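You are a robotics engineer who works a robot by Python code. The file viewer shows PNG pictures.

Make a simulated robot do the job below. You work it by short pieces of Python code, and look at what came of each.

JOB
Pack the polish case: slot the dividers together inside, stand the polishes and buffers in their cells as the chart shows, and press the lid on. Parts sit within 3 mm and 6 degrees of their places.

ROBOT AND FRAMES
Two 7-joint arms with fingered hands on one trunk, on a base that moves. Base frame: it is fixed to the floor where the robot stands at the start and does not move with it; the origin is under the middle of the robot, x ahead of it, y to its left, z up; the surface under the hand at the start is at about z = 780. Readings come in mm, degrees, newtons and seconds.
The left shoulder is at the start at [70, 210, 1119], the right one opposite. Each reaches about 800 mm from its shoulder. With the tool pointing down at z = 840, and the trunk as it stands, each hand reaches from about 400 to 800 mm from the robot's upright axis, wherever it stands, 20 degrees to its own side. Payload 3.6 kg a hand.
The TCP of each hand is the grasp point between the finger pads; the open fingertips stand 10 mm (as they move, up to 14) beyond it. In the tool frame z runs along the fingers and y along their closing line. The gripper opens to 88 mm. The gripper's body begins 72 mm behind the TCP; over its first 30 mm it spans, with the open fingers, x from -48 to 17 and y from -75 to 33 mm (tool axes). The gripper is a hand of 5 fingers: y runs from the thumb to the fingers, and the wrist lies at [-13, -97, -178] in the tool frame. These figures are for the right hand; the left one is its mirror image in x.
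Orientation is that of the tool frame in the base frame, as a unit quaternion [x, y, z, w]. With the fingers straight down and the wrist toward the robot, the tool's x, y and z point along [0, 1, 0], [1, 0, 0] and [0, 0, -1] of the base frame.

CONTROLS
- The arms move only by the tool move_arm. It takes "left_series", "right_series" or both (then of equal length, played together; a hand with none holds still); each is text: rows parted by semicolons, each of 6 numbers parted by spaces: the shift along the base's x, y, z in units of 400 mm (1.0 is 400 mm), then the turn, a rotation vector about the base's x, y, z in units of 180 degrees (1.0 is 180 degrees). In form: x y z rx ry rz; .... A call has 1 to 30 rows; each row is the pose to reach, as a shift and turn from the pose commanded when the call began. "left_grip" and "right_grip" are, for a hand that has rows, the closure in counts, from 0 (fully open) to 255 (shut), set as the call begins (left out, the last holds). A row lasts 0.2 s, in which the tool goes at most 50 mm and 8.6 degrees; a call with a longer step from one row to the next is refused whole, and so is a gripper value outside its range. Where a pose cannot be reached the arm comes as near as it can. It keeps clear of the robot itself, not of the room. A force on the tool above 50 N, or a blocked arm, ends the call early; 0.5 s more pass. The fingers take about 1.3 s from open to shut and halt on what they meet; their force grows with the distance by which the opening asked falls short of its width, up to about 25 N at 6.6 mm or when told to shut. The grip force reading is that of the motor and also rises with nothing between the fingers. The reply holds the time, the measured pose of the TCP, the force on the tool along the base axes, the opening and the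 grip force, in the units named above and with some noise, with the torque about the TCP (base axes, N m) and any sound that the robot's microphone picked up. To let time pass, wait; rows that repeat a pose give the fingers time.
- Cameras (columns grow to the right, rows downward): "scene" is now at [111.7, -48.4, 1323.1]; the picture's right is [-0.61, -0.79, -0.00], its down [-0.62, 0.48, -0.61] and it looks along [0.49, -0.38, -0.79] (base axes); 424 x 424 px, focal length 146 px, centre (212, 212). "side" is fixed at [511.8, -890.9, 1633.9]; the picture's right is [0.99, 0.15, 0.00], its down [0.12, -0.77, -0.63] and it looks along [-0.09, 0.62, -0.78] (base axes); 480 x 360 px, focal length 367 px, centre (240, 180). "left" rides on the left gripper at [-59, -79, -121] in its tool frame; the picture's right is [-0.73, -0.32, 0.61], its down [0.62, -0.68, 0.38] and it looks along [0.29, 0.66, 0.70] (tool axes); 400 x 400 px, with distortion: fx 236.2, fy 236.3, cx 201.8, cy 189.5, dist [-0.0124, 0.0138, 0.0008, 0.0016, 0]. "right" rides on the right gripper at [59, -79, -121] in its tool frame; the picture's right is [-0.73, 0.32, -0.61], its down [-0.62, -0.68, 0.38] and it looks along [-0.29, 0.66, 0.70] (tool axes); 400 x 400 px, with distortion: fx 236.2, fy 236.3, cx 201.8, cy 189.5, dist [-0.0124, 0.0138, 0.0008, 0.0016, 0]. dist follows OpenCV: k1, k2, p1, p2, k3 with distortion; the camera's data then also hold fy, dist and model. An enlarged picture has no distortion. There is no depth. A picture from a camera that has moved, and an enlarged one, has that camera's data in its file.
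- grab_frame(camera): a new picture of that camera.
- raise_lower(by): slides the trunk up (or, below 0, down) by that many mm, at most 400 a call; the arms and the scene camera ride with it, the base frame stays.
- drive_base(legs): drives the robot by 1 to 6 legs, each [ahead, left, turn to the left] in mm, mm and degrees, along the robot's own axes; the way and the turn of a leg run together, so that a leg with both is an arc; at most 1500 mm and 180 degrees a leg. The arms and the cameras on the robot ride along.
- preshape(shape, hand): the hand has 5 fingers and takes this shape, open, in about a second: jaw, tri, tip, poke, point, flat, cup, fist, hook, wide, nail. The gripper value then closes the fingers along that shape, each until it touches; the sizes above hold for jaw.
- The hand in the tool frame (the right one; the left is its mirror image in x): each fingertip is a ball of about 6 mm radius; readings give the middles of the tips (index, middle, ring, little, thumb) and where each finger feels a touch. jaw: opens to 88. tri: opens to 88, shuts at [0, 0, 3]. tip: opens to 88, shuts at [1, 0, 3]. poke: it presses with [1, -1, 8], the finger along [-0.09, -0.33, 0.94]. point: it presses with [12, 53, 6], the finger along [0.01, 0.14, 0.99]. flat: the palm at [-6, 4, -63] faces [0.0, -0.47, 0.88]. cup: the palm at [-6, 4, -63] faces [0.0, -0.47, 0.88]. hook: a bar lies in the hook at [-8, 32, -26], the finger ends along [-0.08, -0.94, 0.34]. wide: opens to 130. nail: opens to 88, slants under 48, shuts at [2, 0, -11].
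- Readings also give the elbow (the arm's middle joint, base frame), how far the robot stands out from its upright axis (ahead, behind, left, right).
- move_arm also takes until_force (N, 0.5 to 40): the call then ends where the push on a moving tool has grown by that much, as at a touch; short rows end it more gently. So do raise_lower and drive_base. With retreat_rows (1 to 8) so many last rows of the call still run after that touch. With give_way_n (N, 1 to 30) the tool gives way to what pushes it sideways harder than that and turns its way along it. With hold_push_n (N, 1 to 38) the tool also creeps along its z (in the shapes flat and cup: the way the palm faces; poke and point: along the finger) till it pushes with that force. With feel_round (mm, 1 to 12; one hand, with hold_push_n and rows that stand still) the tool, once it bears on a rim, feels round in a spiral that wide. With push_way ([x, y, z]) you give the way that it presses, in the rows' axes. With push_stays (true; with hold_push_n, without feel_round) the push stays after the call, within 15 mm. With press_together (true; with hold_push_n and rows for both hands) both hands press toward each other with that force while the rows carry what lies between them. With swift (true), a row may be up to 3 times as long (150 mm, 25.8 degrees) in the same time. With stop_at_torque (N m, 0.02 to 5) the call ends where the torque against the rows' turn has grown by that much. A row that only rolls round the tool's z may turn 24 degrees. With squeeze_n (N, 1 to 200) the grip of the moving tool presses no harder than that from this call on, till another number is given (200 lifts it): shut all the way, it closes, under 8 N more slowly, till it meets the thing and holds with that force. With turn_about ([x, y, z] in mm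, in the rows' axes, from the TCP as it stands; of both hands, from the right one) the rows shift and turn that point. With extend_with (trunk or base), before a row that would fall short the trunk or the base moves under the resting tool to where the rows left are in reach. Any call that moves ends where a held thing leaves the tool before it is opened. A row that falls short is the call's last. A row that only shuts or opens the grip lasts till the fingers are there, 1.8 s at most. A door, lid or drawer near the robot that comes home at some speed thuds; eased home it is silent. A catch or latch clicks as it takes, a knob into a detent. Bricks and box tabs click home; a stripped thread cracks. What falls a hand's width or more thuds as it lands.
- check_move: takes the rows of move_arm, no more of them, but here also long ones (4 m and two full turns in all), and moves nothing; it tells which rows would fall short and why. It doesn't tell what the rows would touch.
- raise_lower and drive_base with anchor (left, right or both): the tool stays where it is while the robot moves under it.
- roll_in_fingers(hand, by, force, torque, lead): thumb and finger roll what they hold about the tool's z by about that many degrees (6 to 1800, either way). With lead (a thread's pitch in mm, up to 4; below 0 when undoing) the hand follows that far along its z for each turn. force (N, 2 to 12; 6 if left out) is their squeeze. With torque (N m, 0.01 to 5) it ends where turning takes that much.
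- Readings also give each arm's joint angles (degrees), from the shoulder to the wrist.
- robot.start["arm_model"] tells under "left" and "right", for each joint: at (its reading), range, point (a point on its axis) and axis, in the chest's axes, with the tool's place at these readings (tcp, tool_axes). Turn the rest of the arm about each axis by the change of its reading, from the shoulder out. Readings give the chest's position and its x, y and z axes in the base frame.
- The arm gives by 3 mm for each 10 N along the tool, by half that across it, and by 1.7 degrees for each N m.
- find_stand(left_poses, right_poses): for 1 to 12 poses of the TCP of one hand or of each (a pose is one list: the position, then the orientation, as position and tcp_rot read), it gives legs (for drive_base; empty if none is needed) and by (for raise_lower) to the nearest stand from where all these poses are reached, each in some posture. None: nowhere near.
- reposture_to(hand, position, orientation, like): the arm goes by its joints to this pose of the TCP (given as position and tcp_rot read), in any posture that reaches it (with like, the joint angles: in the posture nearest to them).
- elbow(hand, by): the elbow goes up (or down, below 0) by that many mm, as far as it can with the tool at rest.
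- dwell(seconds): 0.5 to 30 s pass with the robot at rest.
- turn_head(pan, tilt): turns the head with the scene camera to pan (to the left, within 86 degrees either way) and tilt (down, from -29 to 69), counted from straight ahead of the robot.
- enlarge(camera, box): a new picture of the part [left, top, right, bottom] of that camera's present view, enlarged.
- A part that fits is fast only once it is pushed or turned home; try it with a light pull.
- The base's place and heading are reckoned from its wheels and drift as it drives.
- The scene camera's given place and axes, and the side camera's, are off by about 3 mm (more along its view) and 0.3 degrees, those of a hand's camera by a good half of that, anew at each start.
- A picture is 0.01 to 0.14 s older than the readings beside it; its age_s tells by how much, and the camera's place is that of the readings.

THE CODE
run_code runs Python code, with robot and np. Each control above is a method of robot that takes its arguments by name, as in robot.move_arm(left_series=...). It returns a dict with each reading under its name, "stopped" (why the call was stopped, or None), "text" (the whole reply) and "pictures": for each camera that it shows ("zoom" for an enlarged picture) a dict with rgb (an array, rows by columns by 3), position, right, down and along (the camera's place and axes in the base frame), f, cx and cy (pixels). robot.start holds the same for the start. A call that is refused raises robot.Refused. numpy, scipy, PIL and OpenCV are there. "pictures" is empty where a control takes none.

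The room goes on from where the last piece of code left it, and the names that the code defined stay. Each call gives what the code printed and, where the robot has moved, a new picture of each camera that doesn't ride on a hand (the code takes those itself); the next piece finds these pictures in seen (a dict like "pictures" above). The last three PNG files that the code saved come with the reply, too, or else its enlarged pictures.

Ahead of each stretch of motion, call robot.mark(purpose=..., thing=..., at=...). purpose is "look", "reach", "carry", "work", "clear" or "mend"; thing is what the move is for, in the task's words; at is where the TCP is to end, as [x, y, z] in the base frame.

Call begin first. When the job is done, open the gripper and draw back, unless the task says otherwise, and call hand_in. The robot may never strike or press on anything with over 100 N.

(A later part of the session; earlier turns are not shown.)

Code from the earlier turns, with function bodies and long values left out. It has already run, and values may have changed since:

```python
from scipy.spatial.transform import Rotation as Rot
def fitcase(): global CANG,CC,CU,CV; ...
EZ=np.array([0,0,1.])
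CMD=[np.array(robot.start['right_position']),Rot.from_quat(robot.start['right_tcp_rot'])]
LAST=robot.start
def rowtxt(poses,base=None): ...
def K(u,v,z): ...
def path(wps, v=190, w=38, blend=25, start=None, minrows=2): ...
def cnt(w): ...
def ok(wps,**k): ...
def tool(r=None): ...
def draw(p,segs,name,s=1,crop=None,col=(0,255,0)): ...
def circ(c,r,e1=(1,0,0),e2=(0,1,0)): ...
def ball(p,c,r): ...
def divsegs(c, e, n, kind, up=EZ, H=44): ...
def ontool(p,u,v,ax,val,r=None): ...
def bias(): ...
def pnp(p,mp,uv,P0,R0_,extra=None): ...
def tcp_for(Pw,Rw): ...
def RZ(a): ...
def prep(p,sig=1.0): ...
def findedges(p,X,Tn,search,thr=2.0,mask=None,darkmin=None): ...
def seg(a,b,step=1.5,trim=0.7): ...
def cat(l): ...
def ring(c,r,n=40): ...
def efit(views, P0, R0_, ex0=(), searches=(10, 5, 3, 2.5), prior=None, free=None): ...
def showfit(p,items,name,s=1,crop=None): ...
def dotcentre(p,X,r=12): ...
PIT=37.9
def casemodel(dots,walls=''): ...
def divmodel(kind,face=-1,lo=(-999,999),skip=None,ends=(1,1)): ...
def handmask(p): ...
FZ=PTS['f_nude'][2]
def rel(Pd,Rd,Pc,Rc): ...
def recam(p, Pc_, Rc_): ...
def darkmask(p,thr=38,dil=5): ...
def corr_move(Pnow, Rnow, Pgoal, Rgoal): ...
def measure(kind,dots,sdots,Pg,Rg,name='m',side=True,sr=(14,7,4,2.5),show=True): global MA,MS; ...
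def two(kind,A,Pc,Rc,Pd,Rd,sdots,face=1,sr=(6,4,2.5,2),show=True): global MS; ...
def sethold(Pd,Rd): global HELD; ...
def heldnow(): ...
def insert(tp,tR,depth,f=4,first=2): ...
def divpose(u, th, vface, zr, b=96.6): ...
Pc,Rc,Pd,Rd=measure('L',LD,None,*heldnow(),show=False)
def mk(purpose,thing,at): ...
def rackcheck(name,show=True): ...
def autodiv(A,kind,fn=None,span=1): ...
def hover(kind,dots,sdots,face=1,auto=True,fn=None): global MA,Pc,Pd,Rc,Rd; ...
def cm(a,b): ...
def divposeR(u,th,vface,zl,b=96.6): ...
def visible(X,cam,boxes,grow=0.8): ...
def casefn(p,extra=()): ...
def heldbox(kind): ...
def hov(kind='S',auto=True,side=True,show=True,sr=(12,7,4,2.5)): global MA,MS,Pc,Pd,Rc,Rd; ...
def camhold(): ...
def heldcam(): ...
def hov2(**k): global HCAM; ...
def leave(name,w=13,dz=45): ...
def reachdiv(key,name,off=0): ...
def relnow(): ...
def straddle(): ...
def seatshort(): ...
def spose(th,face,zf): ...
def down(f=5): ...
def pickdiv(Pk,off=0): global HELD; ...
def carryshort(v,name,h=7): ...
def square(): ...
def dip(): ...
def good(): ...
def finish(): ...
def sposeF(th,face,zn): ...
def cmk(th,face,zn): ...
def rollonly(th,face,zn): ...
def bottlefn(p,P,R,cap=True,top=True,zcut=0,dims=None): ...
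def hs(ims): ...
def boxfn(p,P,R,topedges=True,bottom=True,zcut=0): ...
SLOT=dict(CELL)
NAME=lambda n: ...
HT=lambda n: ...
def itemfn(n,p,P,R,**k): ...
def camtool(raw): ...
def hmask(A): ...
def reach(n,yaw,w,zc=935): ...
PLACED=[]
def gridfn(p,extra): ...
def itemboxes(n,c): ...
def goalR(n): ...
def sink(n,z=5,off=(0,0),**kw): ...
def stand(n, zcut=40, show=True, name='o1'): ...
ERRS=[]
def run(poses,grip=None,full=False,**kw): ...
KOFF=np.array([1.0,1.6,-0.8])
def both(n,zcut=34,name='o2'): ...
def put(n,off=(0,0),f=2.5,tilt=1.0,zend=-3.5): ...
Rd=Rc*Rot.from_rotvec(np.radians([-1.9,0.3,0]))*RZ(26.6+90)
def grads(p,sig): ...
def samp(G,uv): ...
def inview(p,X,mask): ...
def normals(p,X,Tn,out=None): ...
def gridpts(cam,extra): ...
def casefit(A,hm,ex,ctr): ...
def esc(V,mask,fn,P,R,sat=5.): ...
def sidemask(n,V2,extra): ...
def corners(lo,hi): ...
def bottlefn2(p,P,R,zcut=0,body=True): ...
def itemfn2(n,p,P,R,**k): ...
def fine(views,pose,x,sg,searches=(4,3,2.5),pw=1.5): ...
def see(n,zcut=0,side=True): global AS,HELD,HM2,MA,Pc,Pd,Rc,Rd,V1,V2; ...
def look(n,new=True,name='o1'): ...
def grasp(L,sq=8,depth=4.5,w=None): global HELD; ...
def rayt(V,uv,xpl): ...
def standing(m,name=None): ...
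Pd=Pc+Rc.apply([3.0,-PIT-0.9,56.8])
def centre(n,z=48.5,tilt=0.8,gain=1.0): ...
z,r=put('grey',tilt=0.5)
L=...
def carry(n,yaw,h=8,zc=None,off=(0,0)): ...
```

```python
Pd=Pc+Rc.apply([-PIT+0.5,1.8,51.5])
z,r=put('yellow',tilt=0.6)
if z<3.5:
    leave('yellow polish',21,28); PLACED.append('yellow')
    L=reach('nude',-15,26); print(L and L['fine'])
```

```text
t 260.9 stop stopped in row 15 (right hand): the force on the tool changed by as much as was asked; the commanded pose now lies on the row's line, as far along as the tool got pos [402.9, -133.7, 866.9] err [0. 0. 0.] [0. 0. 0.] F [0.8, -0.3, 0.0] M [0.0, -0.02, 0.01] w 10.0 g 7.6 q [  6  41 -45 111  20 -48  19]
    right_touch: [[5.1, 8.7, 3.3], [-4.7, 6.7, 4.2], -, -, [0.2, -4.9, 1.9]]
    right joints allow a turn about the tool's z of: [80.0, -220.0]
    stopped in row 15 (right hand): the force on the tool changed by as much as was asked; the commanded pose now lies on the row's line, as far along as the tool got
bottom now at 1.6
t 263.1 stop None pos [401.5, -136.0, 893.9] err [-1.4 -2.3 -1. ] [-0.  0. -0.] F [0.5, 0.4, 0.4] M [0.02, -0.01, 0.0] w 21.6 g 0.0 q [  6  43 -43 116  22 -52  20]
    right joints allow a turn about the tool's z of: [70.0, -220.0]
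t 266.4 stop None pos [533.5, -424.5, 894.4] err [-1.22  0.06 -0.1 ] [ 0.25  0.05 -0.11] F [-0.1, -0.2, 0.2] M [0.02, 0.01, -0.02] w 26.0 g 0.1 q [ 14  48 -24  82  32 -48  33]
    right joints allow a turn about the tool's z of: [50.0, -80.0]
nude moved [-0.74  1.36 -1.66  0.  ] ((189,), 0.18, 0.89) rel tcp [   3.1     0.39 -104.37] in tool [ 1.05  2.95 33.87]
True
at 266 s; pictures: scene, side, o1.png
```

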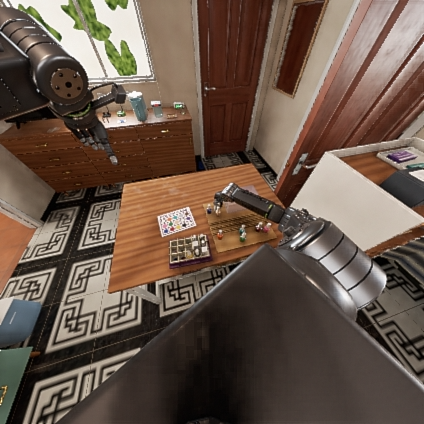

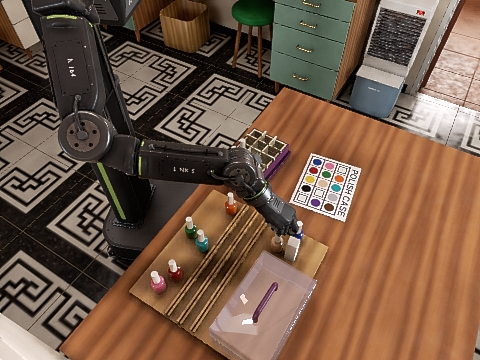

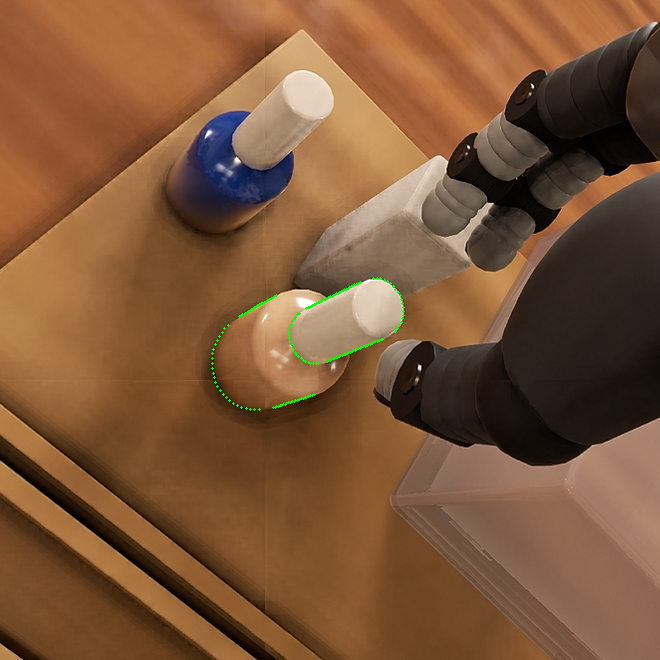

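```python
Rm=tool()[1]; L['d']=L['d']-Rm[:,1]*1.8+EZ*0.8; L['P'][2]+=0.8
if grasp(L,depth=3.8,w=21.5):
    r=carry('nude',CANG+45)
    if r: S_=see('nude'); standing('yellow')
```

```text
t 267.4 stop None pos [535.5, -422.6, 865.5] err [-0.57  1.1   2.86] [ 0.07 -0.09 -0.11] F [-0.6, -0.1, 4.6] M [-0.04, -0.1, 0.02] w 21.6 g 0.1 q [ 15  45 -25  75  30 -44  31]
    right_touch: [-, [-7.4, 28.2, 1.4], -, -, -]
    right joints allow a turn about the tool's z of: [60.0, -70.0]
t 268.8 stop None pos [535.8, -422.6, 865.6] err [-0.27  1.1   2.96] [ 0.05 -0.25 -0.11] F [-0.3, -0.3, 3.8] M [-0.05, -0.1, -0.05] w 7.6 g 8.0 q [ 15  45 -25  75  30 -44  31]
    right_mean force: [-0.5, -0.35, 5.25]
    right_touch: [[4.8, 6.6, 4.0], [-3.7, 9.1, 1.7], -, -, [-0.2, -5.8, 2.5]]
    right joints allow a turn about the tool's z of: [60.0, -70.0]
[[7.7, 8.8, 3.4], [-6.4, 11.3, 3.1], [-20.5, -6.5, -47.7], [-30.3, -7.5, -53.0], [-0.3, -10.3, 1.8]]
three contacts True held [ 0.    0.   75.41]
t 272.5 stop None pos [435.0, -149.2, 923.0] err [-3.39 -0.56 -0.57] [ 0.02  0.46 -0.07] F [-0.3, -0.4, -0.1] M [0.0, -0.03, 0.01] w 6.8 g 5.5 q [ 11  41 -41 117  18 -63  34]
    right_mean force: [-0.31, -0.1, -0.93]
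    right_touch: [[3.4, 5.4, 3.9], [-5.6, 6.4, 3.4], -, -, [-1.0, -5.6, 3.4]]
    right joints allow a turn about the tool's z of: [40.0, -220.0]
case [-0.37 -0.33  0.32 -0.13  0.19 -0.02] 0.88 401
hand bottom [-2.64 -0.28 54.32] grip moved [ 0.57 -1.4   2.56] axis [ 2.31 -0.69] yaw 44.9 ((122,), 0.25, 0.89)
two  bottom [-2.18 -0.41 52.7 ] grip moved [ 1.77 -1.15  0.91] axis [ 2.92 -0.37] yaw 44.9 ((124, 116), 0.48, 0.71)
held [ 0.26 -0.9  74.42] axis in tool [-1.83  1.35]
yellow stands at [ 0.2  0.8 -0.6] yaw -0.0 ((115, 89), 0.28, 0.93)
at 273 s; pictures: scene, side, o1.png
```

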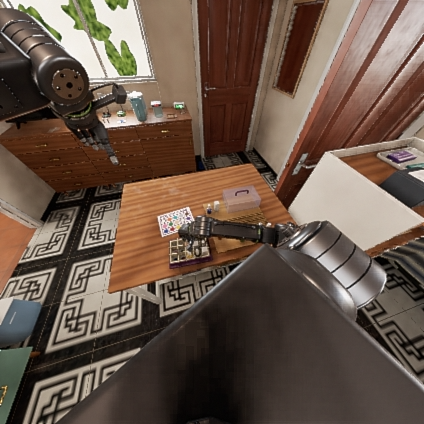

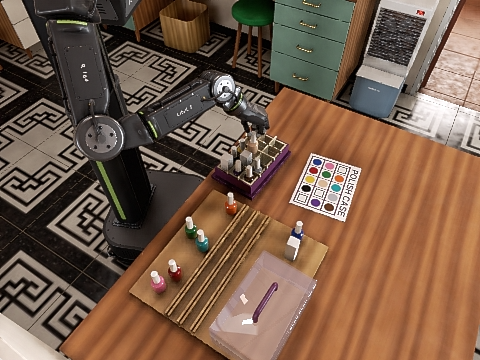

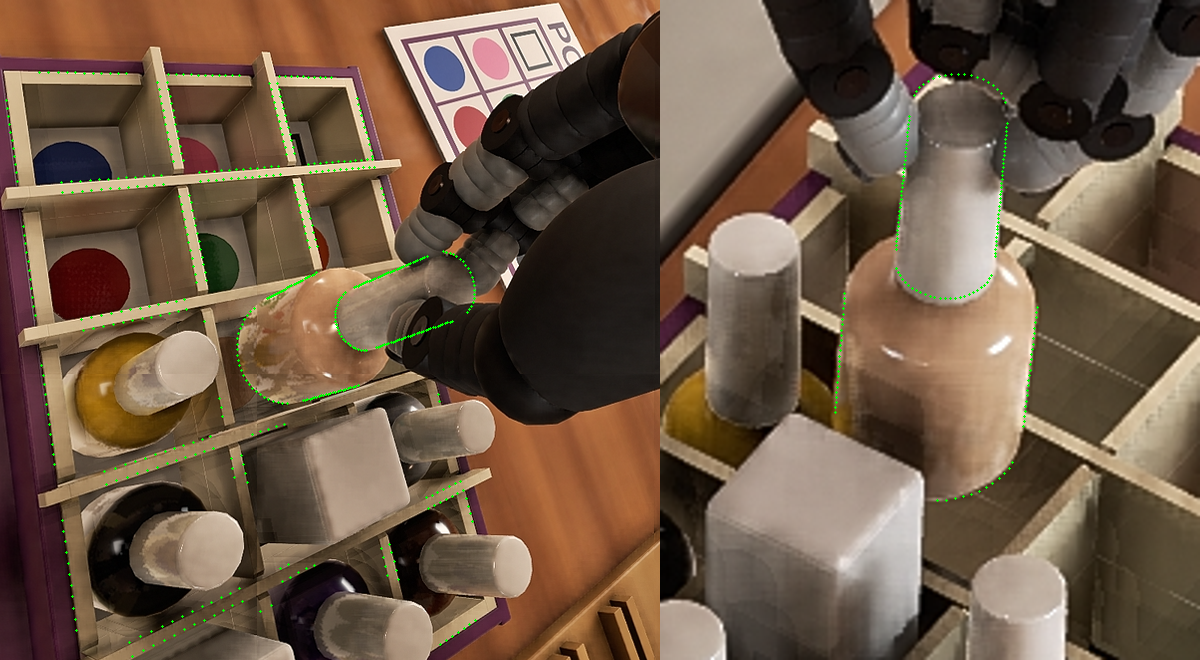

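```python
z,r=put('nude',tilt=0.8)
if z<3.5:
    leave('nude polish',20,26); PLACED.append('nude')
    L=reach('teal',-10,26); print(L and L['fine'])
```

```text
t 276.0 stop stopped in row 15 (right hand): the force on the tool changed by as much as was asked; the commanded pose now lies on the row's line, as far along as the tool got pos [438.5, -147.8, 870.7] err [0. 0. 0.] [0. 0. 0.] F [-0.4, 0.6, 0.2] M [-0.01, 0.03, -0.02] w 6.9 g 6.1 q [  8  37 -43 108  10 -54  34]
    right_touch: [[4.0, 5.4, 4.1], [-6.2, 7.0, 1.6], -, -, [-1.3, -5.7, 3.4]]
    right joints allow a turn about the tool's z of: [60.0, -220.0]
    stopped in row 15 (right hand): the force on the tool changed by as much as was asked; the commanded pose now lies on the row's line, as far along as the tool got
bottom now at 0.4
t 278.1 stop None pos [436.5, -145.2, 896.7] err [-2.   2.6  0. ] [ 0.09 -0.07  0.  ] F [-0.2, 0.5, 0.6] M [0.02, 0.0, -0.03] w 17.1 g 0.0 q [  8  38 -42 113  11 -58  34]
    right joints allow a turn about the tool's z of: [60.0, -220.0]
t 281.3 stop None pos [346.8, -450.4, 893.6] err [-0.64  1.12 -0.9 ] [0.03 0.32 0.34] F [-1.0, -0.3, 0.2] M [-0.01, -0.01, 0.0] w 23.4 g 0.2 q [-45  70   4 108  21 -29  57]
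    right joints allow a turn about the tool's z of: [50.0, -20.0]
teal moved [0.36 0.56 0.22 0.  ] ((161,), 0.2, 0.96) rel tcp [   1.24   -0.06 -103.37] in tool [ 0.16  1.41 32.86]
True
at 281 s; pictures: scene, side, o1.png
```

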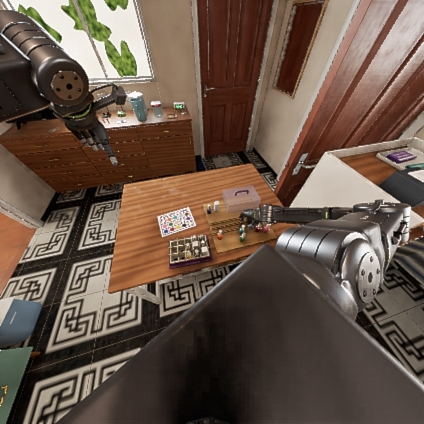

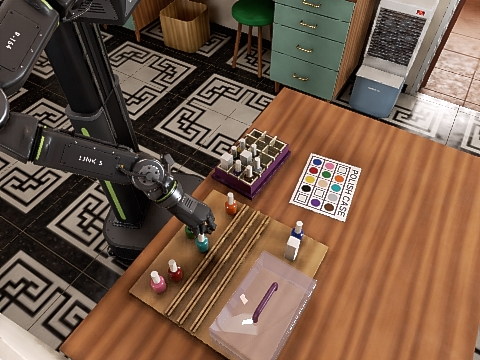

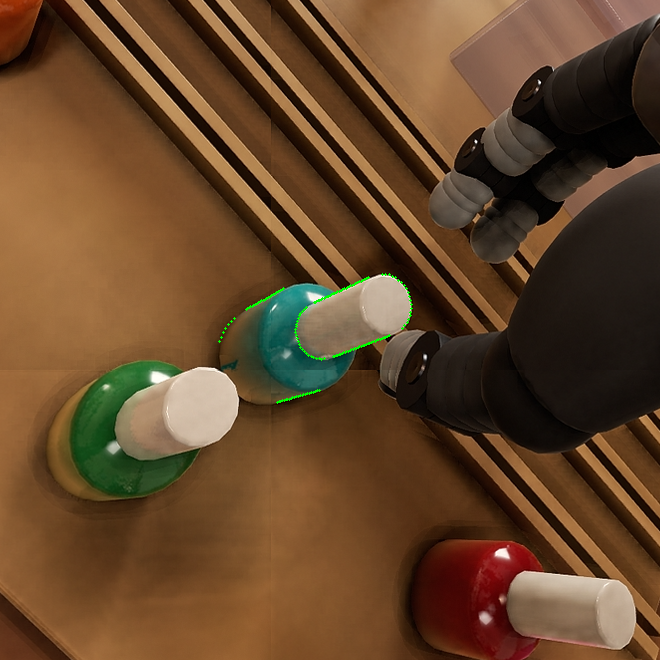

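```python
print(LAST['right_elbow'], LAST['stands out'] if 'stands out' in LAST else '')
if grasp(L):
    r=carry('teal',CANG+55)
    if r: S_=see('teal'); standing('nude'); standing('B3'); print(LAST['right_elbow'])
```

```text
[14.2, -499.1, 1243.4] [630.0, 267.0, 285.0, 571.0]
t 282.5 stop None pos [347.5, -451.7, 862.5] err [-1.18 -0.12  0.37] [-0.05  0.41  0.34] F [-0.7, 0.2, 0.1] M [-0.02, -0.02, -0.03] w 23.4 g 0.1 q [-36  65  -5 103  20 -27  54]
    right joints allow a turn about the tool's z of: [60.0, -20.0]
t 283.9 stop None pos [347.5, -451.6, 862.5] err [-1.18 -0.02  0.37] [-0.06  0.25  0.34] F [0.3, 0.1, -0.8] M [0.02, 0.0, -0.01] w 7.0 g 8.1 q [-36  65  -5 103  20 -27  54]
    right_mean force: [-0.27, -0.22, 0.04]
    right_touch: [[4.5, 6.0, 4.7], [-4.6, 6.3, 2.6], -, -, [-0.1, -7.7, 2.9]]
    right joints allow a turn about the tool's z of: [60.0, -20.0]
[[8.1, 9.3, 4.0], [-8.5, 8.4, 2.2], [-21.7, -6.2, -49.3], [-30.4, -7.0, -55.7], [-0.1, -11.8, 2.1]]
three contacts True held [ 0.    0.   71.28]
t 287.8 stop None pos [471.3, -165.7, 919.3] err [-1.52  0.42 -0.6 ] [-0.02  0.37 -0.16] F [-0.2, -0.1, -0.6] M [0.0, -0.04, -0.01] w 6.2 g 8.3 q [ 16  41 -39 108  32 -57  15]
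    right_mean force: [0.07, 0.56, -0.7]
    right_touch: [[5.1, 5.9, 3.0], [-5.5, 6.2, 3.7], -, -, [-0.4, -6.6, 2.8]]
    right joints allow a turn about the tool's z of: [60.0, -180.0]
case [-0.35 -0.41 -0.02 -0.09  0.27 -0.05] 0.73 488
hand bottom [-1.3   0.54 51.38] grip moved [ 0.21 -0.29  0.58] axis [1.16 0.27] yaw -35.2 ((121,), 0.29, 0.88)
two  bottom [-1.44  0.52 51.49] grip moved [ 0.25 -0.31  0.68] axis [1.3  0.27] yaw -35.2 ((121, 113), 0.39, 0.78)
held [ 0.29 -0.69 70.6 ] axis in tool [-0.67  0.24]
nude stands at [ 2.   1.6 -0.6] yaw -0.0 ((114, 51), 0.34, 0.87)
B3 stands at [ 0.1  1.8 -0.7] yaw 2.0 ((122, 77), 0.42, 0.8)
[158.2, -397.8, 1106.4]
at 288 s; pictures: scene, side, o1.png
```

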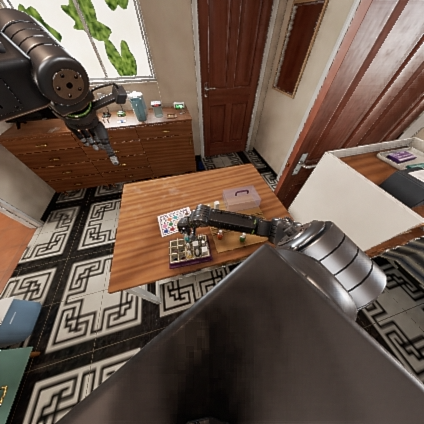

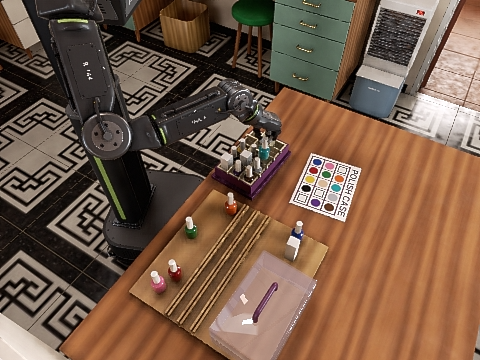

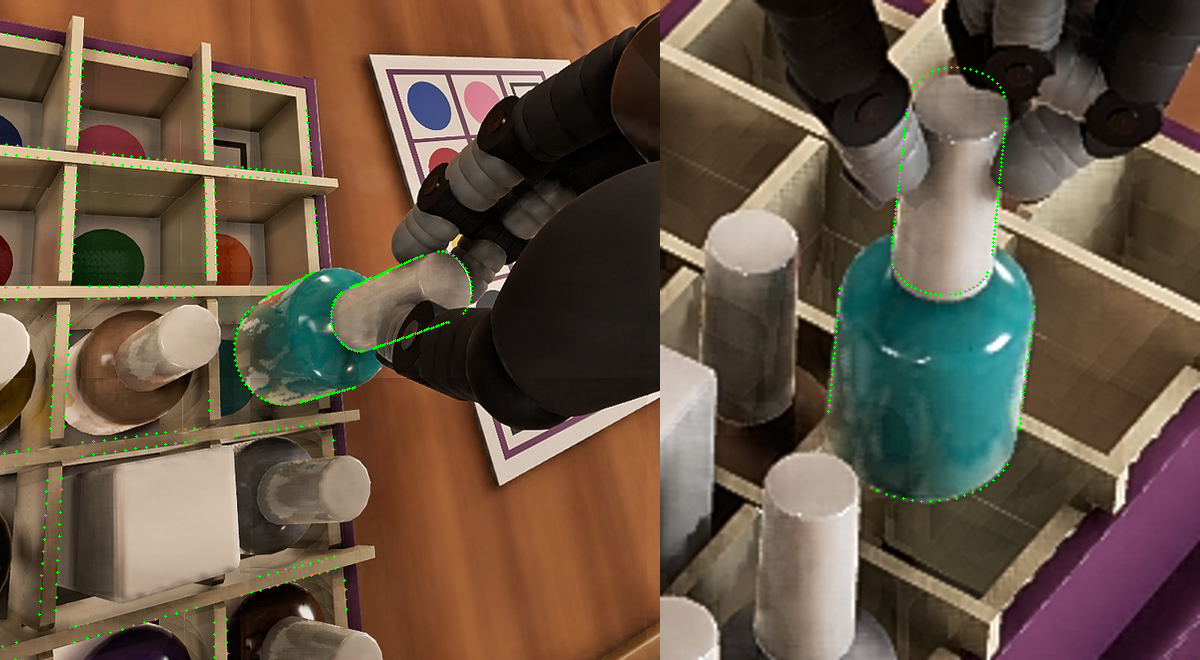

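```python
def settle(lam=0.5):
    # part of the arm's present tracking error fades on the next move
    global Pd
    d=ERRS[-1]-np.mean(ERRS[:3],0); d[2]=0; print('fade',lam*d[:2]); Pd=Pd-lam*d
settle()
z,r=put('teal',tilt=0.6)
if z<3.5:
    leave('teal polish',21,28); PLACED.append('teal')
    L=reach('red',-15,26); print(L and L['fine'],LAST['right_elbow'])
```

```text
fade [-0.12 -0.39]
t 291.6 stop stopped in row 15 (right hand): the force on the tool changed by as much as was asked; the commanded pose now lies on the row's line, as far along as the tool got pos [470.9, -166.8, 868.2] err [0. 0. 0.] [0. 0. 0.] F [0.1, 1.2, 0.0] M [0.05, 0.03, -0.02] w 6.1 g 8.1 q [ 13  38 -41 100  28 -48  13]
    right_touch: [[5.2, 5.9, 3.6], [-5.6, 5.3, 3.9], -, -, [0.6, -6.4, 2.7]]
    right joints allow a turn about the tool's z of: [80.0, -180.0]
    stopped in row 15 (right hand): the force on the tool changed by as much as was asked; the commanded pose now lies on the row's line, as far along as the tool got
bottom now at 0.4
t 293.9 stop None pos [471.0, -164.9, 893.1] err [ 0.1  1.9 -3.1] [0. 0. 0.] F [0.9, -1.2, 0.2] M [0.03, -0.01, 0.0] w 18.3 g 0.0 q [ 14  39 -40 104  29 -52  14]
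    right joints allow a turn about the tool's z of: [70.0, -180.0]
t 297.6 stop None pos [303.3, -537.5, 892.6] err [ 2.78  1.22 -1.9 ] [0.34 0.12 0.21] F [-1.2, 0.7, 0.5] M [-0.02, 0.0, 0.0] w 22.3 g 0.1 q [-50  53  25  99  52 -29  12]
    right joints allow a turn about the tool's z of: [220.0, -10.0]
red moved [ 0.68 -0.93 -1.34 -0.  ] ((167,), 0.24, 0.9) rel tcp [  -3.95   -0.3  -102.35] in tool [-1.46 -3.63 31.86]
True [-46.1, -464.1, 1207.1]
at 298 s; pictures: scene, side, o1.png
```

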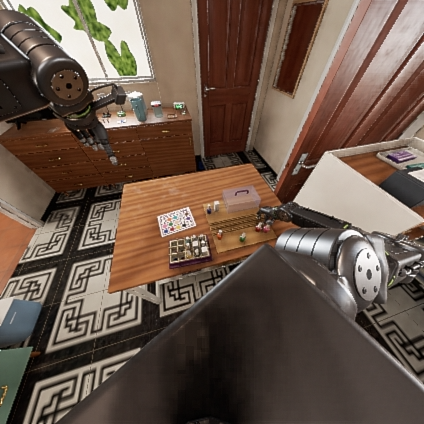

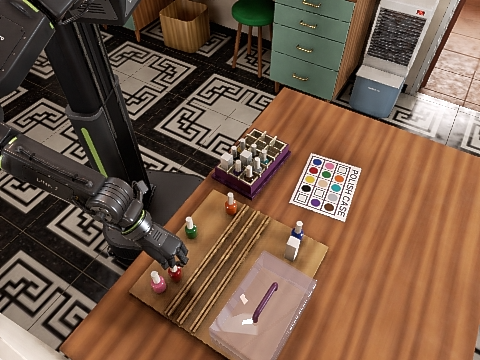

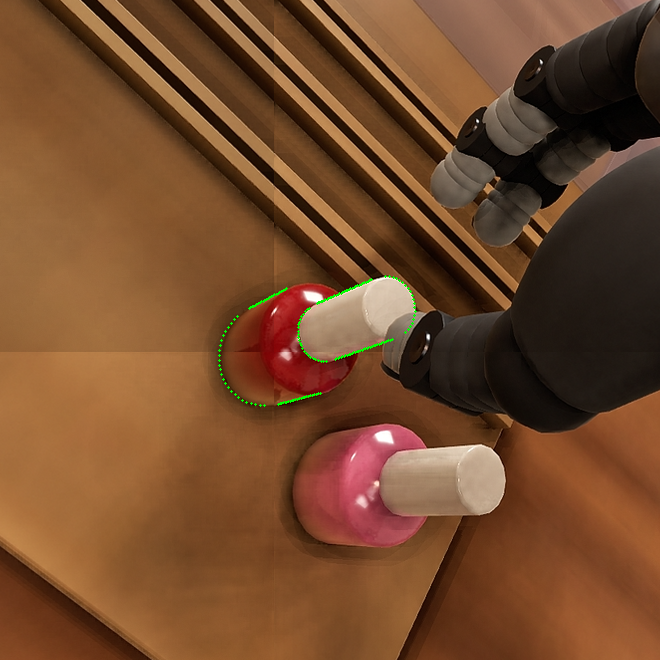

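```python
L['d'][0]+=0.6
if grasp(L,w=30):
    r=carry('red',CANG+72)
    if r: S_=see('red'); standing('teal'); print(LAST['right_elbow'])
```

```text
t 298.4 stop None pos [298.9, -539.0, 860.6] err [ 1.73  0.02 -2.55] [0.36 0.28 0.3 ] F [-0.6, 0.8, 0.0] M [-0.03, 0.0, 0.0] w 26.3 g 0.0 q [-46  53  18  93  52 -25  10]
    right joints allow a turn about the tool's z of: [210.0, -10.0]
t 300.2 stop None pos [298.7, -539.0, 860.9] err [ 1.53  0.02 -2.25] [0.34 0.12 0.21] F [0.2, 0.1, 0.0] M [-0.02, 0.02, -0.01] w 7.6 g 7.9 q [-46  52  18  93  52 -25  10]
    right_mean force: [-0.03, 0.12, 0.1]
    right_touch: [[4.7, 7.1, 3.5], [-3.2, 7.0, 4.8], -, -, [0.1, -6.6, 2.7]]
    right joints allow a turn about the tool's z of: [210.0, -10.0]
[[7.9, 10.9, 3.0], [-7.9, 8.9, 3.1], [-21.0, -5.6, -50.9], [-29.7, -7.1, -56.5], [-0.1, -10.6, 1.5]]
three contacts True held [ 0.    0.   71.09]
t 304.9 stop None pos [421.8, -96.3, 918.2] err [ 1.12  2.15 -2.91] [-0.23  0.45  0.28] F [-0.4, -0.3, 0.0] M [-0.02, -0.02, 0.0] w 8.0 g 7.7 q [  8  31 -34 113  34 -64  -5]
    right_mean force: [0.02, 0.25, -0.49]
    right_touch: [[6.2, 6.8, 3.1], [-4.3, 6.2, 2.9], -, -, [-0.4, -6.4, 1.9]]
    right joints allow a turn about the tool's z of: [70.0, -200.0]
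case [-0.46 -0.09  0.01  0.01  0.15 -0.06] 0.85 251
hand bottom [-0.06  0.49 53.87] grip moved [-0.51  0.87  1.91] axis [0.25 1.53] yaw -17.7 ((121,), 0.23, 0.94)
two  bottom [-0.13  0.46 53.61] grip moved [-0.28  1.03  1.64] axis [0.51 1.69] yaw -17.7 ((122, 131), 0.37, 0.82)
held [ 0.08 -0.36 69.43] axis in tool [0.74 0.82]
teal stands at [ 0.1 -0.7 -0.6] yaw -0.0 ((94, 99), 0.2, 0.91)
[133.8, -352.6, 1074.3]
at 305 s; pictures: scene, side, o1.png
```

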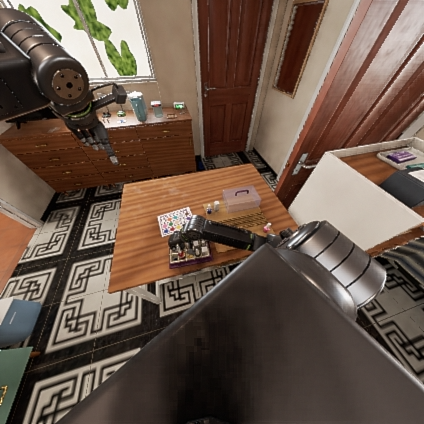

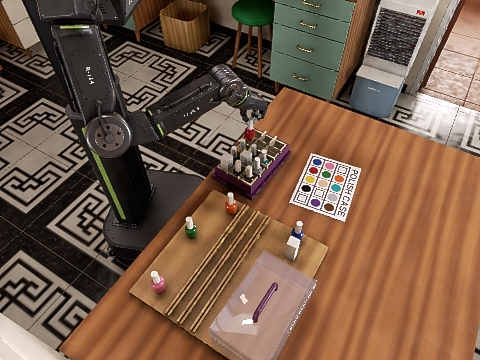

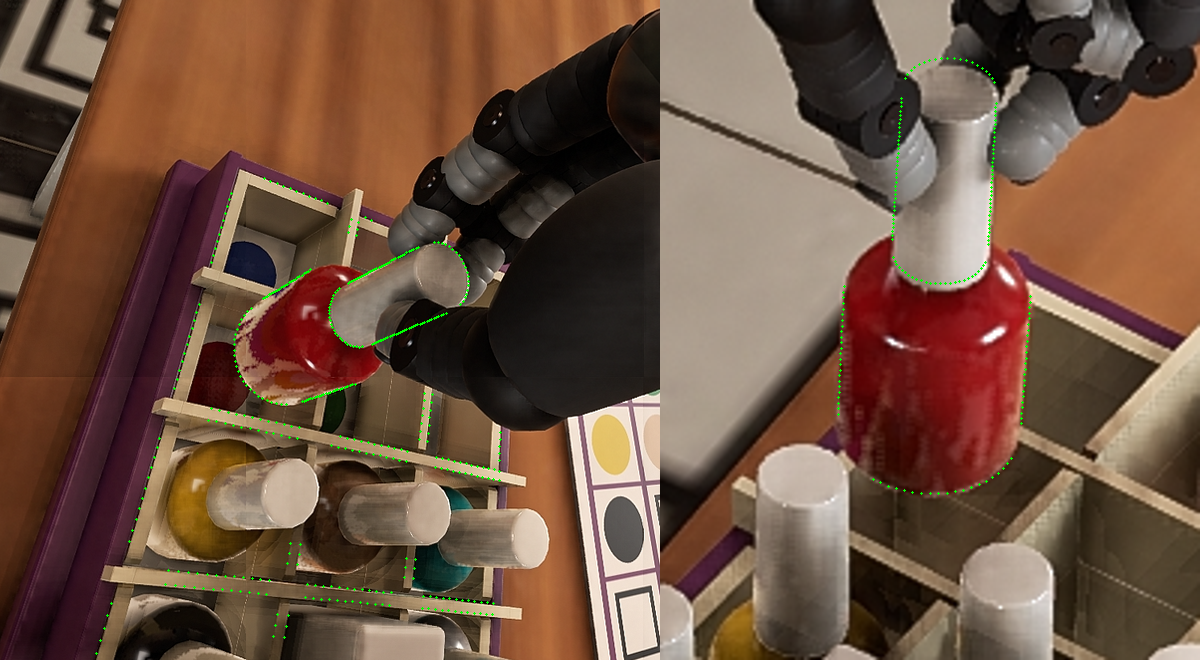

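```python
settle()
z,r=put('red',tilt=0.6)
if z<3.5:
    leave('red polish',22,28); PLACED.append('red')
    L=reach('green',0,28); print(L and L['fine'],LAST['right_elbow'])
```

```text
fade [-0.21  0.55]
t 308.4 stop stopped in row 15 (right hand): the force on the tool changed by as much as was asked; the commanded pose now lies on the row's line, as far along as the tool got pos [421.2, -98.5, 867.0] err [0. 0. 0.] [0. 0. 0.] F [-0.8, -1.0, 0.3] M [0.01, 0.02, -0.01] w 8.4 g 8.1 q [  6  30 -36 104  34 -53  -9]
    right_touch: [[5.8, 6.5, 2.9], [-4.1, 6.2, 4.0], -, -, [0.0, -6.7, 1.9]]
    right joints allow a turn about the tool's z of: [70.0, -190.0]
    stopped in row 15 (right hand): the force on the tool changed by as much as was asked; the commanded pose now lies on the row's line, as far along as the tool got
bottom now at 2.4
t 310.5 stop None pos [419.7, -100.5, 894.7] err [-1.5 -2.  -0.3] [0. 0. 0.] F [-0.3, 0.5, 0.0] M [0.03, 0.04, 0.0] w 22.2 g 0.1 q [  6  31 -35 109  34 -58  -7]
    right joints allow a turn about the tool's z of: [80.0, -200.0]
t 313.9 stop None pos [308.0, -418.6, 894.4] err [-3.41  0.97 -0.1 ] [-0.08 -0.08  0.  ] F [0.8, -0.5, 0.2] M [-0.01, 0.0, -0.04] w 27.2 g 0.2 q [-48  48  17 114  39 -34  14]
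    right joints allow a turn about the tool's z of: [80.0, -20.0]
green moved [ 0.2   0.13 -0.44  0.  ] ((181,), 0.29, 0.85) rel tcp [   1.84   -0.07 -102.43] in tool [-0.02  1.8  31.93]
True [-59.5, -447.6, 1190.4]
at 314 s; pictures: scene, side, o1.png
```

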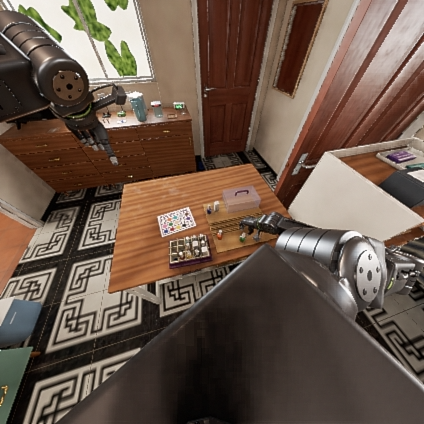

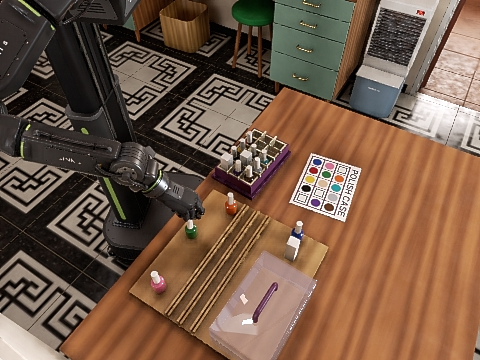

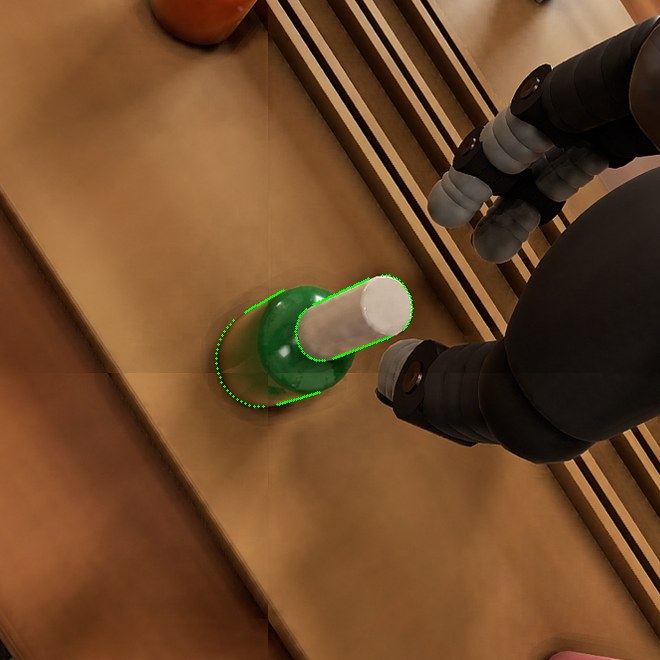

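```python
L['d'][0]-=0.5
if grasp(L):
    r=carry('green',CANG+65)
    if r: S_=see('green'); standing('red'); print(LAST['right_elbow'])
```

```text
t 314.7 stop None pos [311.8, -420.5, 862.9] err [-0.95 -0.87 -0.17] [-0.08  0.08  0.  ] F [-0.1, -0.8, 0.4] M [-0.01, 0.0, -0.01] w 27.2 g 0.1 q [-43  48  11 108  38 -31  12]
    right joints allow a turn about the tool's z of: [90.0, -20.0]
t 316.3 stop None pos [311.8, -420.4, 863.0] err [-0.95 -0.77 -0.07] [-0.16  0.    0.  ] F [0.4, 0.3, 0.7] M [-0.03, 0.01, -0.01] w 10.7 g 6.0 q [-43  47  11 108  38 -31  12]
    right_mean force: [-0.09, -0.19, 0.12]
    right_touch: [[4.6, 7.0, 3.2], [-4.1, 5.3, 3.2], -, -, [0.4, -6.4, 1.9]]
    right joints allow a turn about the tool's z of: [90.0, -20.0]
[[6.5, 10.9, 3.0], [-7.0, 7.8, 2.3], [-21.2, -5.6, -47.8], [-30.7, -7.2, -53.5], [-0.3, -11.7, 2.1]]
three contacts True held [ 0.    0.   72.39]
t 320.3 stop None pos [455.1, -113.9, 919.2] err [-0.97  0.33 -1.81] [ 0.08 -0.   -0.11] F [-0.5, 0.2, -0.4] M [0.01, -0.03, 0.0] w 8.3 g 5.8 q [ 12  32 -36 109  32 -61   2]
    right_mean force: [0.47, -0.14, -0.82]
    right_touch: [[5.5, 7.0, 3.3], [-3.5, 4.1, 3.1], -, -, [0.7, -7.0, 2.2]]
    right joints allow a turn about the tool's z of: [60.0, -190.0]
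case [-1.25  0.2   0.   -0.14  0.04 -0.13] 0.73 321
hand bottom [-1.13 -1.96 51.26] grip moved [-2.22  1.    0.87] axis [-0.19  2.49] yaw -25.1 ((125,), 0.36, 0.89)
two  bottom [-1.54 -2.08 51.67] grip moved [-2.33  0.85  1.28] axis [0.06 2.48] yaw -25.1 ((123, 111), 0.49, 0.78)
held [ 0.75 -2.66 71.06] axis in tool [1.28 2.04]
red stands at [ 0.1 -0.2 -0.4] yaw -0.0 ((116, 83), 0.28, 0.91)
[149.5, -359.8, 1081.5]
at 320 s; pictures: scene, side, o1.png
```

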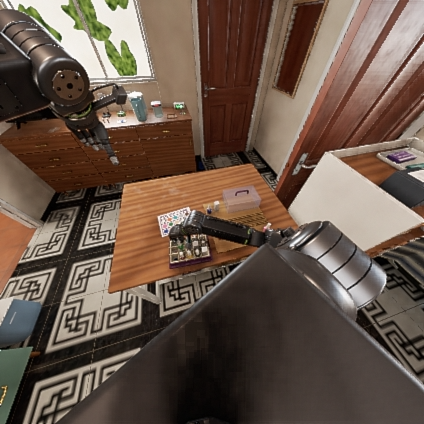

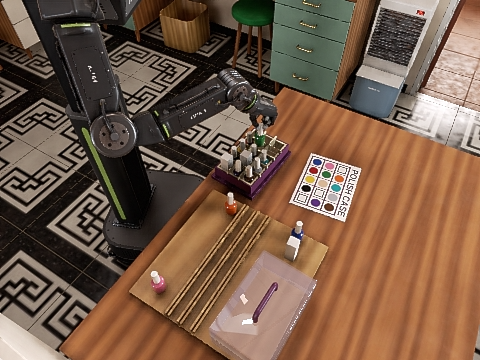

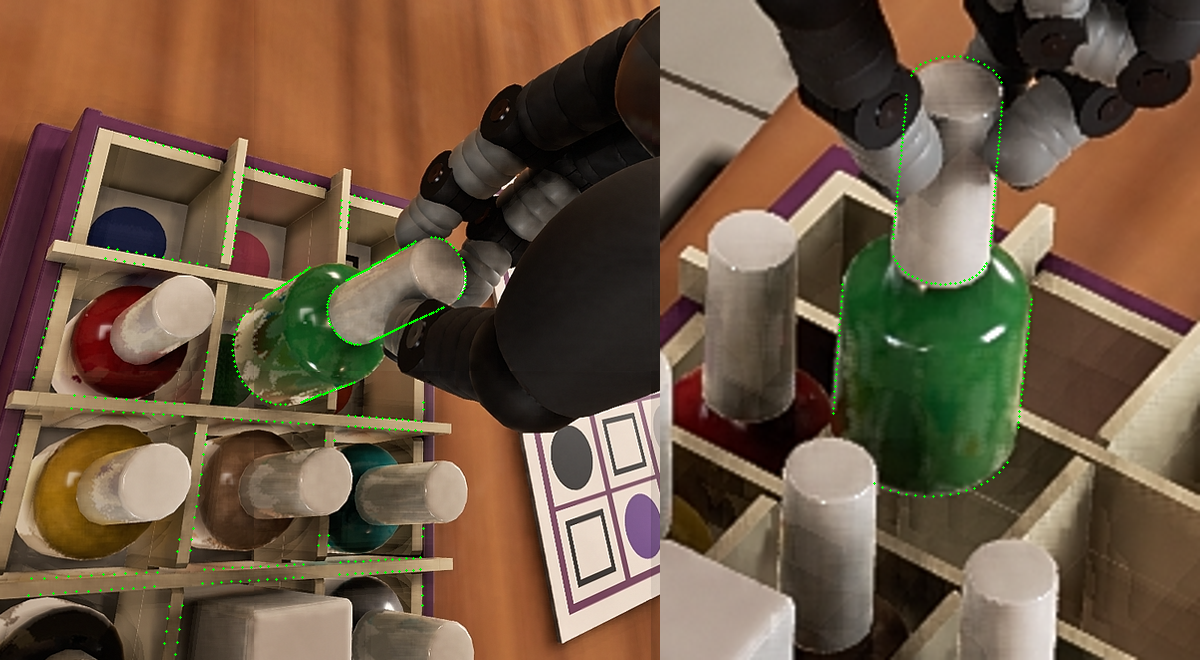

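```python
settle()
z,r=put('green',tilt=0.8,off=(-0.2,-0.2))
if z<3.5:
    leave('green polish',21,28); PLACED.append('green')
    L=reach('orange',5,27); print(L and L['fine'],LAST['right_elbow'])
```

```text
fade [0.49 0.48]
t 324.0 stop stopped in row 15 (right hand): the force on the tool changed by as much as was asked; the commanded pose now lies on the row's line, as far along as the tool got pos [457.8, -115.8, 867.8] err [0. 0. 0.] [0. 0. 0.] F [0.0, 0.3, 1.2] M [0.04, 0.02, -0.02] w 6.8 g 6.5 q [ 10  30 -37 100  32 -50  -2]
    right_touch: [[6.2, 6.9, 4.3], [-3.5, 3.2, 3.1], -, -, [1.3, -7.7, 2.4]]
    right joints allow a turn about the tool's z of: [80.0, -180.0]
    stopped in row 15 (right hand): the force on the tool changed by as much as was asked; the commanded pose now lies on the row's line, as far along as the tool got
bottom now at 0.3
t 326.2 stop None pos [457.8, -115.9, 896.4] err [ 0.  -0.1  0.6] [0. 0. 0.] F [-0.1, -0.7, 0.4] M [-0.03, 0.04, -0.02] w 21.3 g 0.1 q [ 10  32 -36 105  32 -55   0]
    right joints allow a turn about the tool's z of: [70.0, -190.0]
t 329.0 stop None pos [400.2, -329.4, 895.2] err [-0.34  0.54  0.7 ] [ 0.24  0.09 -0.06] F [0.5, 0.4, -0.1] M [0.03, -0.03, 0.02] w 27.2 g 0.0 q [-19  49  -7 113  28 -47  23]
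    right joints allow a turn about the tool's z of: [70.0, -210.0]
orange moved [-0.27  1.46 -0.54  0.  ] ((165,), 0.25, 0.85) rel tcp [  -0.19    0.38 -104.29] in tool [ 0.25 -0.11 33.79]
True [32.3, -438.1, 1133.4]
at 329 s; pictures: scene, side, o1.png
```

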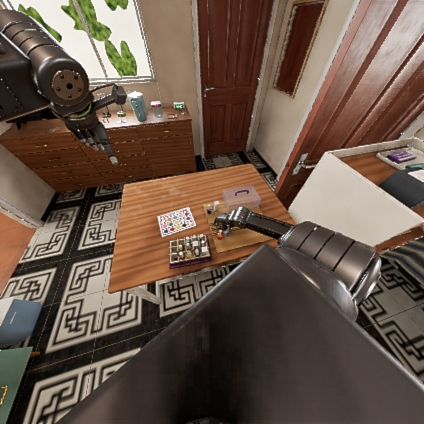

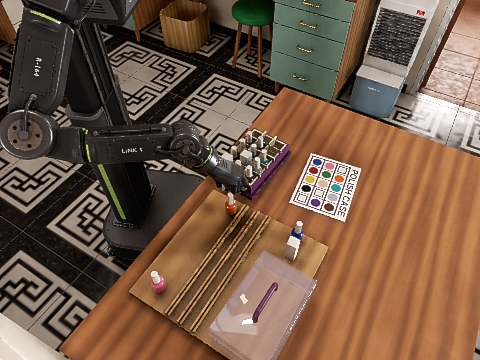

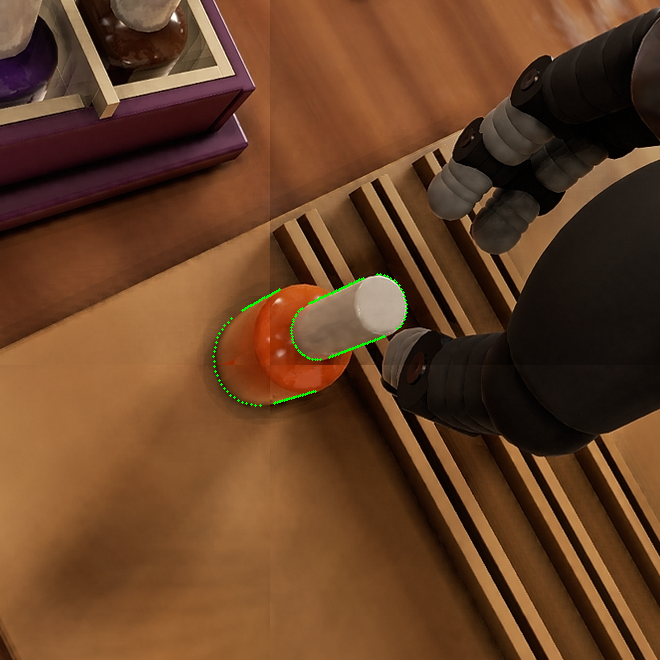

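```python
if grasp(L):
    r=carry('orange',CANG+58)
    if r: S_=see('orange'); standing('green'); standing('nude')
```

```text
t 330.2 stop None pos [400.5, -328.7, 860.0] err [ 0.14  0.86 -1.21] [ 0.24  0.09 -0.06] F [0.3, -0.1, -1.0] M [0.07, 0.0, 0.02] w 27.2 g 0.0 q [-17  45 -10 107  26 -43  21]
    right joints allow a turn about the tool's z of: [80.0, -210.0]
t 331.8 stop None pos [400.5, -328.7, 860.4] err [ 0.14  0.86 -0.81] [ 0.24  0.09 -0.06] F [-0.8, 0.2, 1.1] M [0.02, 0.0, -0.02] w 7.7 g 6.0 q [-17  45 -10 107  26 -43  21]
    right_mean force: [0.05, -0.19, 0.27]
    right_touch: [[3.8, 6.6, 3.7], [-4.9, 6.5, 4.1], -, -, [0.1, -7.3, 2.8]]
    right joints allow a turn about the tool's z of: [80.0, -210.0]
[[8.2, 8.8, 3.9], [-6.6, 9.7, 4.2], [-20.9, -5.5, -49.9], [-30.2, -6.0, -55.5], [0.0, -12.9, 2.7]]
three contacts True held [ 0.    0.   69.74]
t 335.3 stop None pos [487.7, -132.4, 917.9] err [-1.45 -0.14 -0.33] [ 0.29 -0.06 -0.39] F [0.0, 0.1, -0.1] M [0.03, 0.02, -0.01] w 8.3 g 8.2 q [ 16  31 -35 103  31 -60   7]
    right_mean force: [0.22, 0.08, -0.42]
    right_touch: [[5.3, 5.7, 3.1], [-5.0, 7.8, 3.1], -, -, [-1.3, -6.3, 2.4]]
    right joints allow a turn about the tool's z of: [60.0, -140.0]
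case [-0.47 -1.84 -0.48 -0.18  0.05 -0.09] 0.65 363
hand bottom [-1.13  0.98 52.55] grip moved [ 0.74 -0.88  1.19] axis [ 1.76 -1.86] yaw -32.4 ((114,), 0.17, 0.97)
two  bottom [-1.    1.04 51.76] grip moved [ 1.34 -0.63  0.39] axis [ 2.15 -1.71] yaw -32.4 ((115, 113), 0.34, 0.82)
held [ 1.08  0.64 69.29] axis in tool [-1.88 -0.45]
green stands at [ 0.5  1.1 -0.2] yaw -0.0 ((115, 70), 0.32, 0.96)
nude stands at [ 2.1  1.3 -0.3] yaw 0.0 ((114, 67), 0.37, 0.84)
at 335 s; pictures: scene, side, o1.png
```

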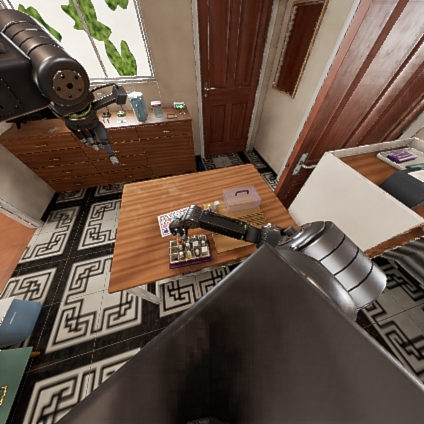

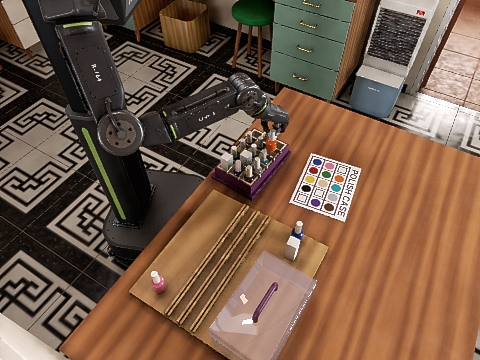

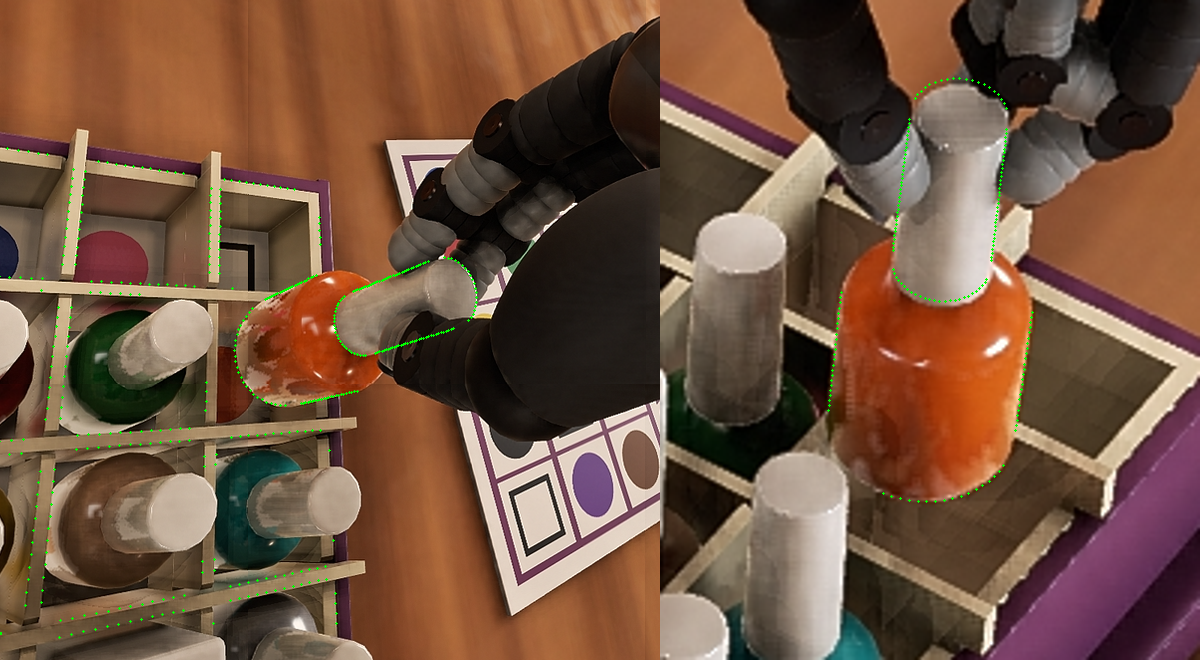

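```python
settle()
z,r=put('orange',tilt=0.8,off=(0,-0.3))
if z<3.5:
    leave('orange polish',21,28); PLACED.append('orange')
    L=reach('blue',-5,27); print(L and L['fine'],LAST['right_elbow']); L2=look('B2',False,'o2')
```

```text
fade [-0.69 -0.29]
t 338.9 stop stopped in row 15 (right hand): the force on the tool changed by as much as was asked; the commanded pose now lies on the row's line, as far along as the tool got pos [488.8, -129.8, 867.4] err [0. 0. 0.] [0. 0. 0.] F [-0.7, 0.0, 0.8] M [0.0, -0.02, 0.01] w 6.3 g 8.3 q [ 14  28 -38  95  26 -53   5]
    right_touch: [[4.1, 4.9, 4.1], [-6.5, 5.7, 3.2], -, -, [-2.4, -7.7, 3.5]]
    right joints allow a turn about the tool's z of: [80.0, -120.0]
    stopped in row 15 (right hand): the force on the tool changed by as much as was asked; the commanded pose now lies on the row's line, as far along as the tool got
bottom now at 1.3
t 341.1 stop None pos [487.8, -131.5, 895.2] err [-1.  -1.7 -0.2] [ 0.04 -0.16  0.  ] F [-0.1, 0.4, 1.6] M [-0.04, -0.01, -0.02] w 20.3 g 0.0 q [ 15  30 -36 100  27 -58   7]
    right joints allow a turn about the tool's z of: [70.0, -140.0]
t 344.2 stop None pos [580.7, -391.3, 894.2] err [-2.31 -0.19 -0.3 ] [-0.18 -0.32  0.3 ] F [0.5, -0.6, -0.2] M [-0.02, -0.01, 0.01] w 25.0 g 0.1 q [ 22  37 -19  71  35 -48  10]
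    right joints allow a turn about the tool's z of: [100.0, -60.0]
blue moved [-0.05 -0.67 -0.83 -0.  ] ((181,), 0.28, 0.89) rel tcp [   2.16    0.68 -104.04] in tool [ 0.94  1.9  33.55]
True [188.4, -391.5, 1119.8]
B2 moved [ 0.15 -0.29 -1.96 -0.98] ((130,), 0.2, 0.99) rel tcp [  -8.85  -51.95 -105.17] in tool [-52.41  -4.77  36.58]
at 344 s; pictures: scene, side, o1.png, o2.png
```

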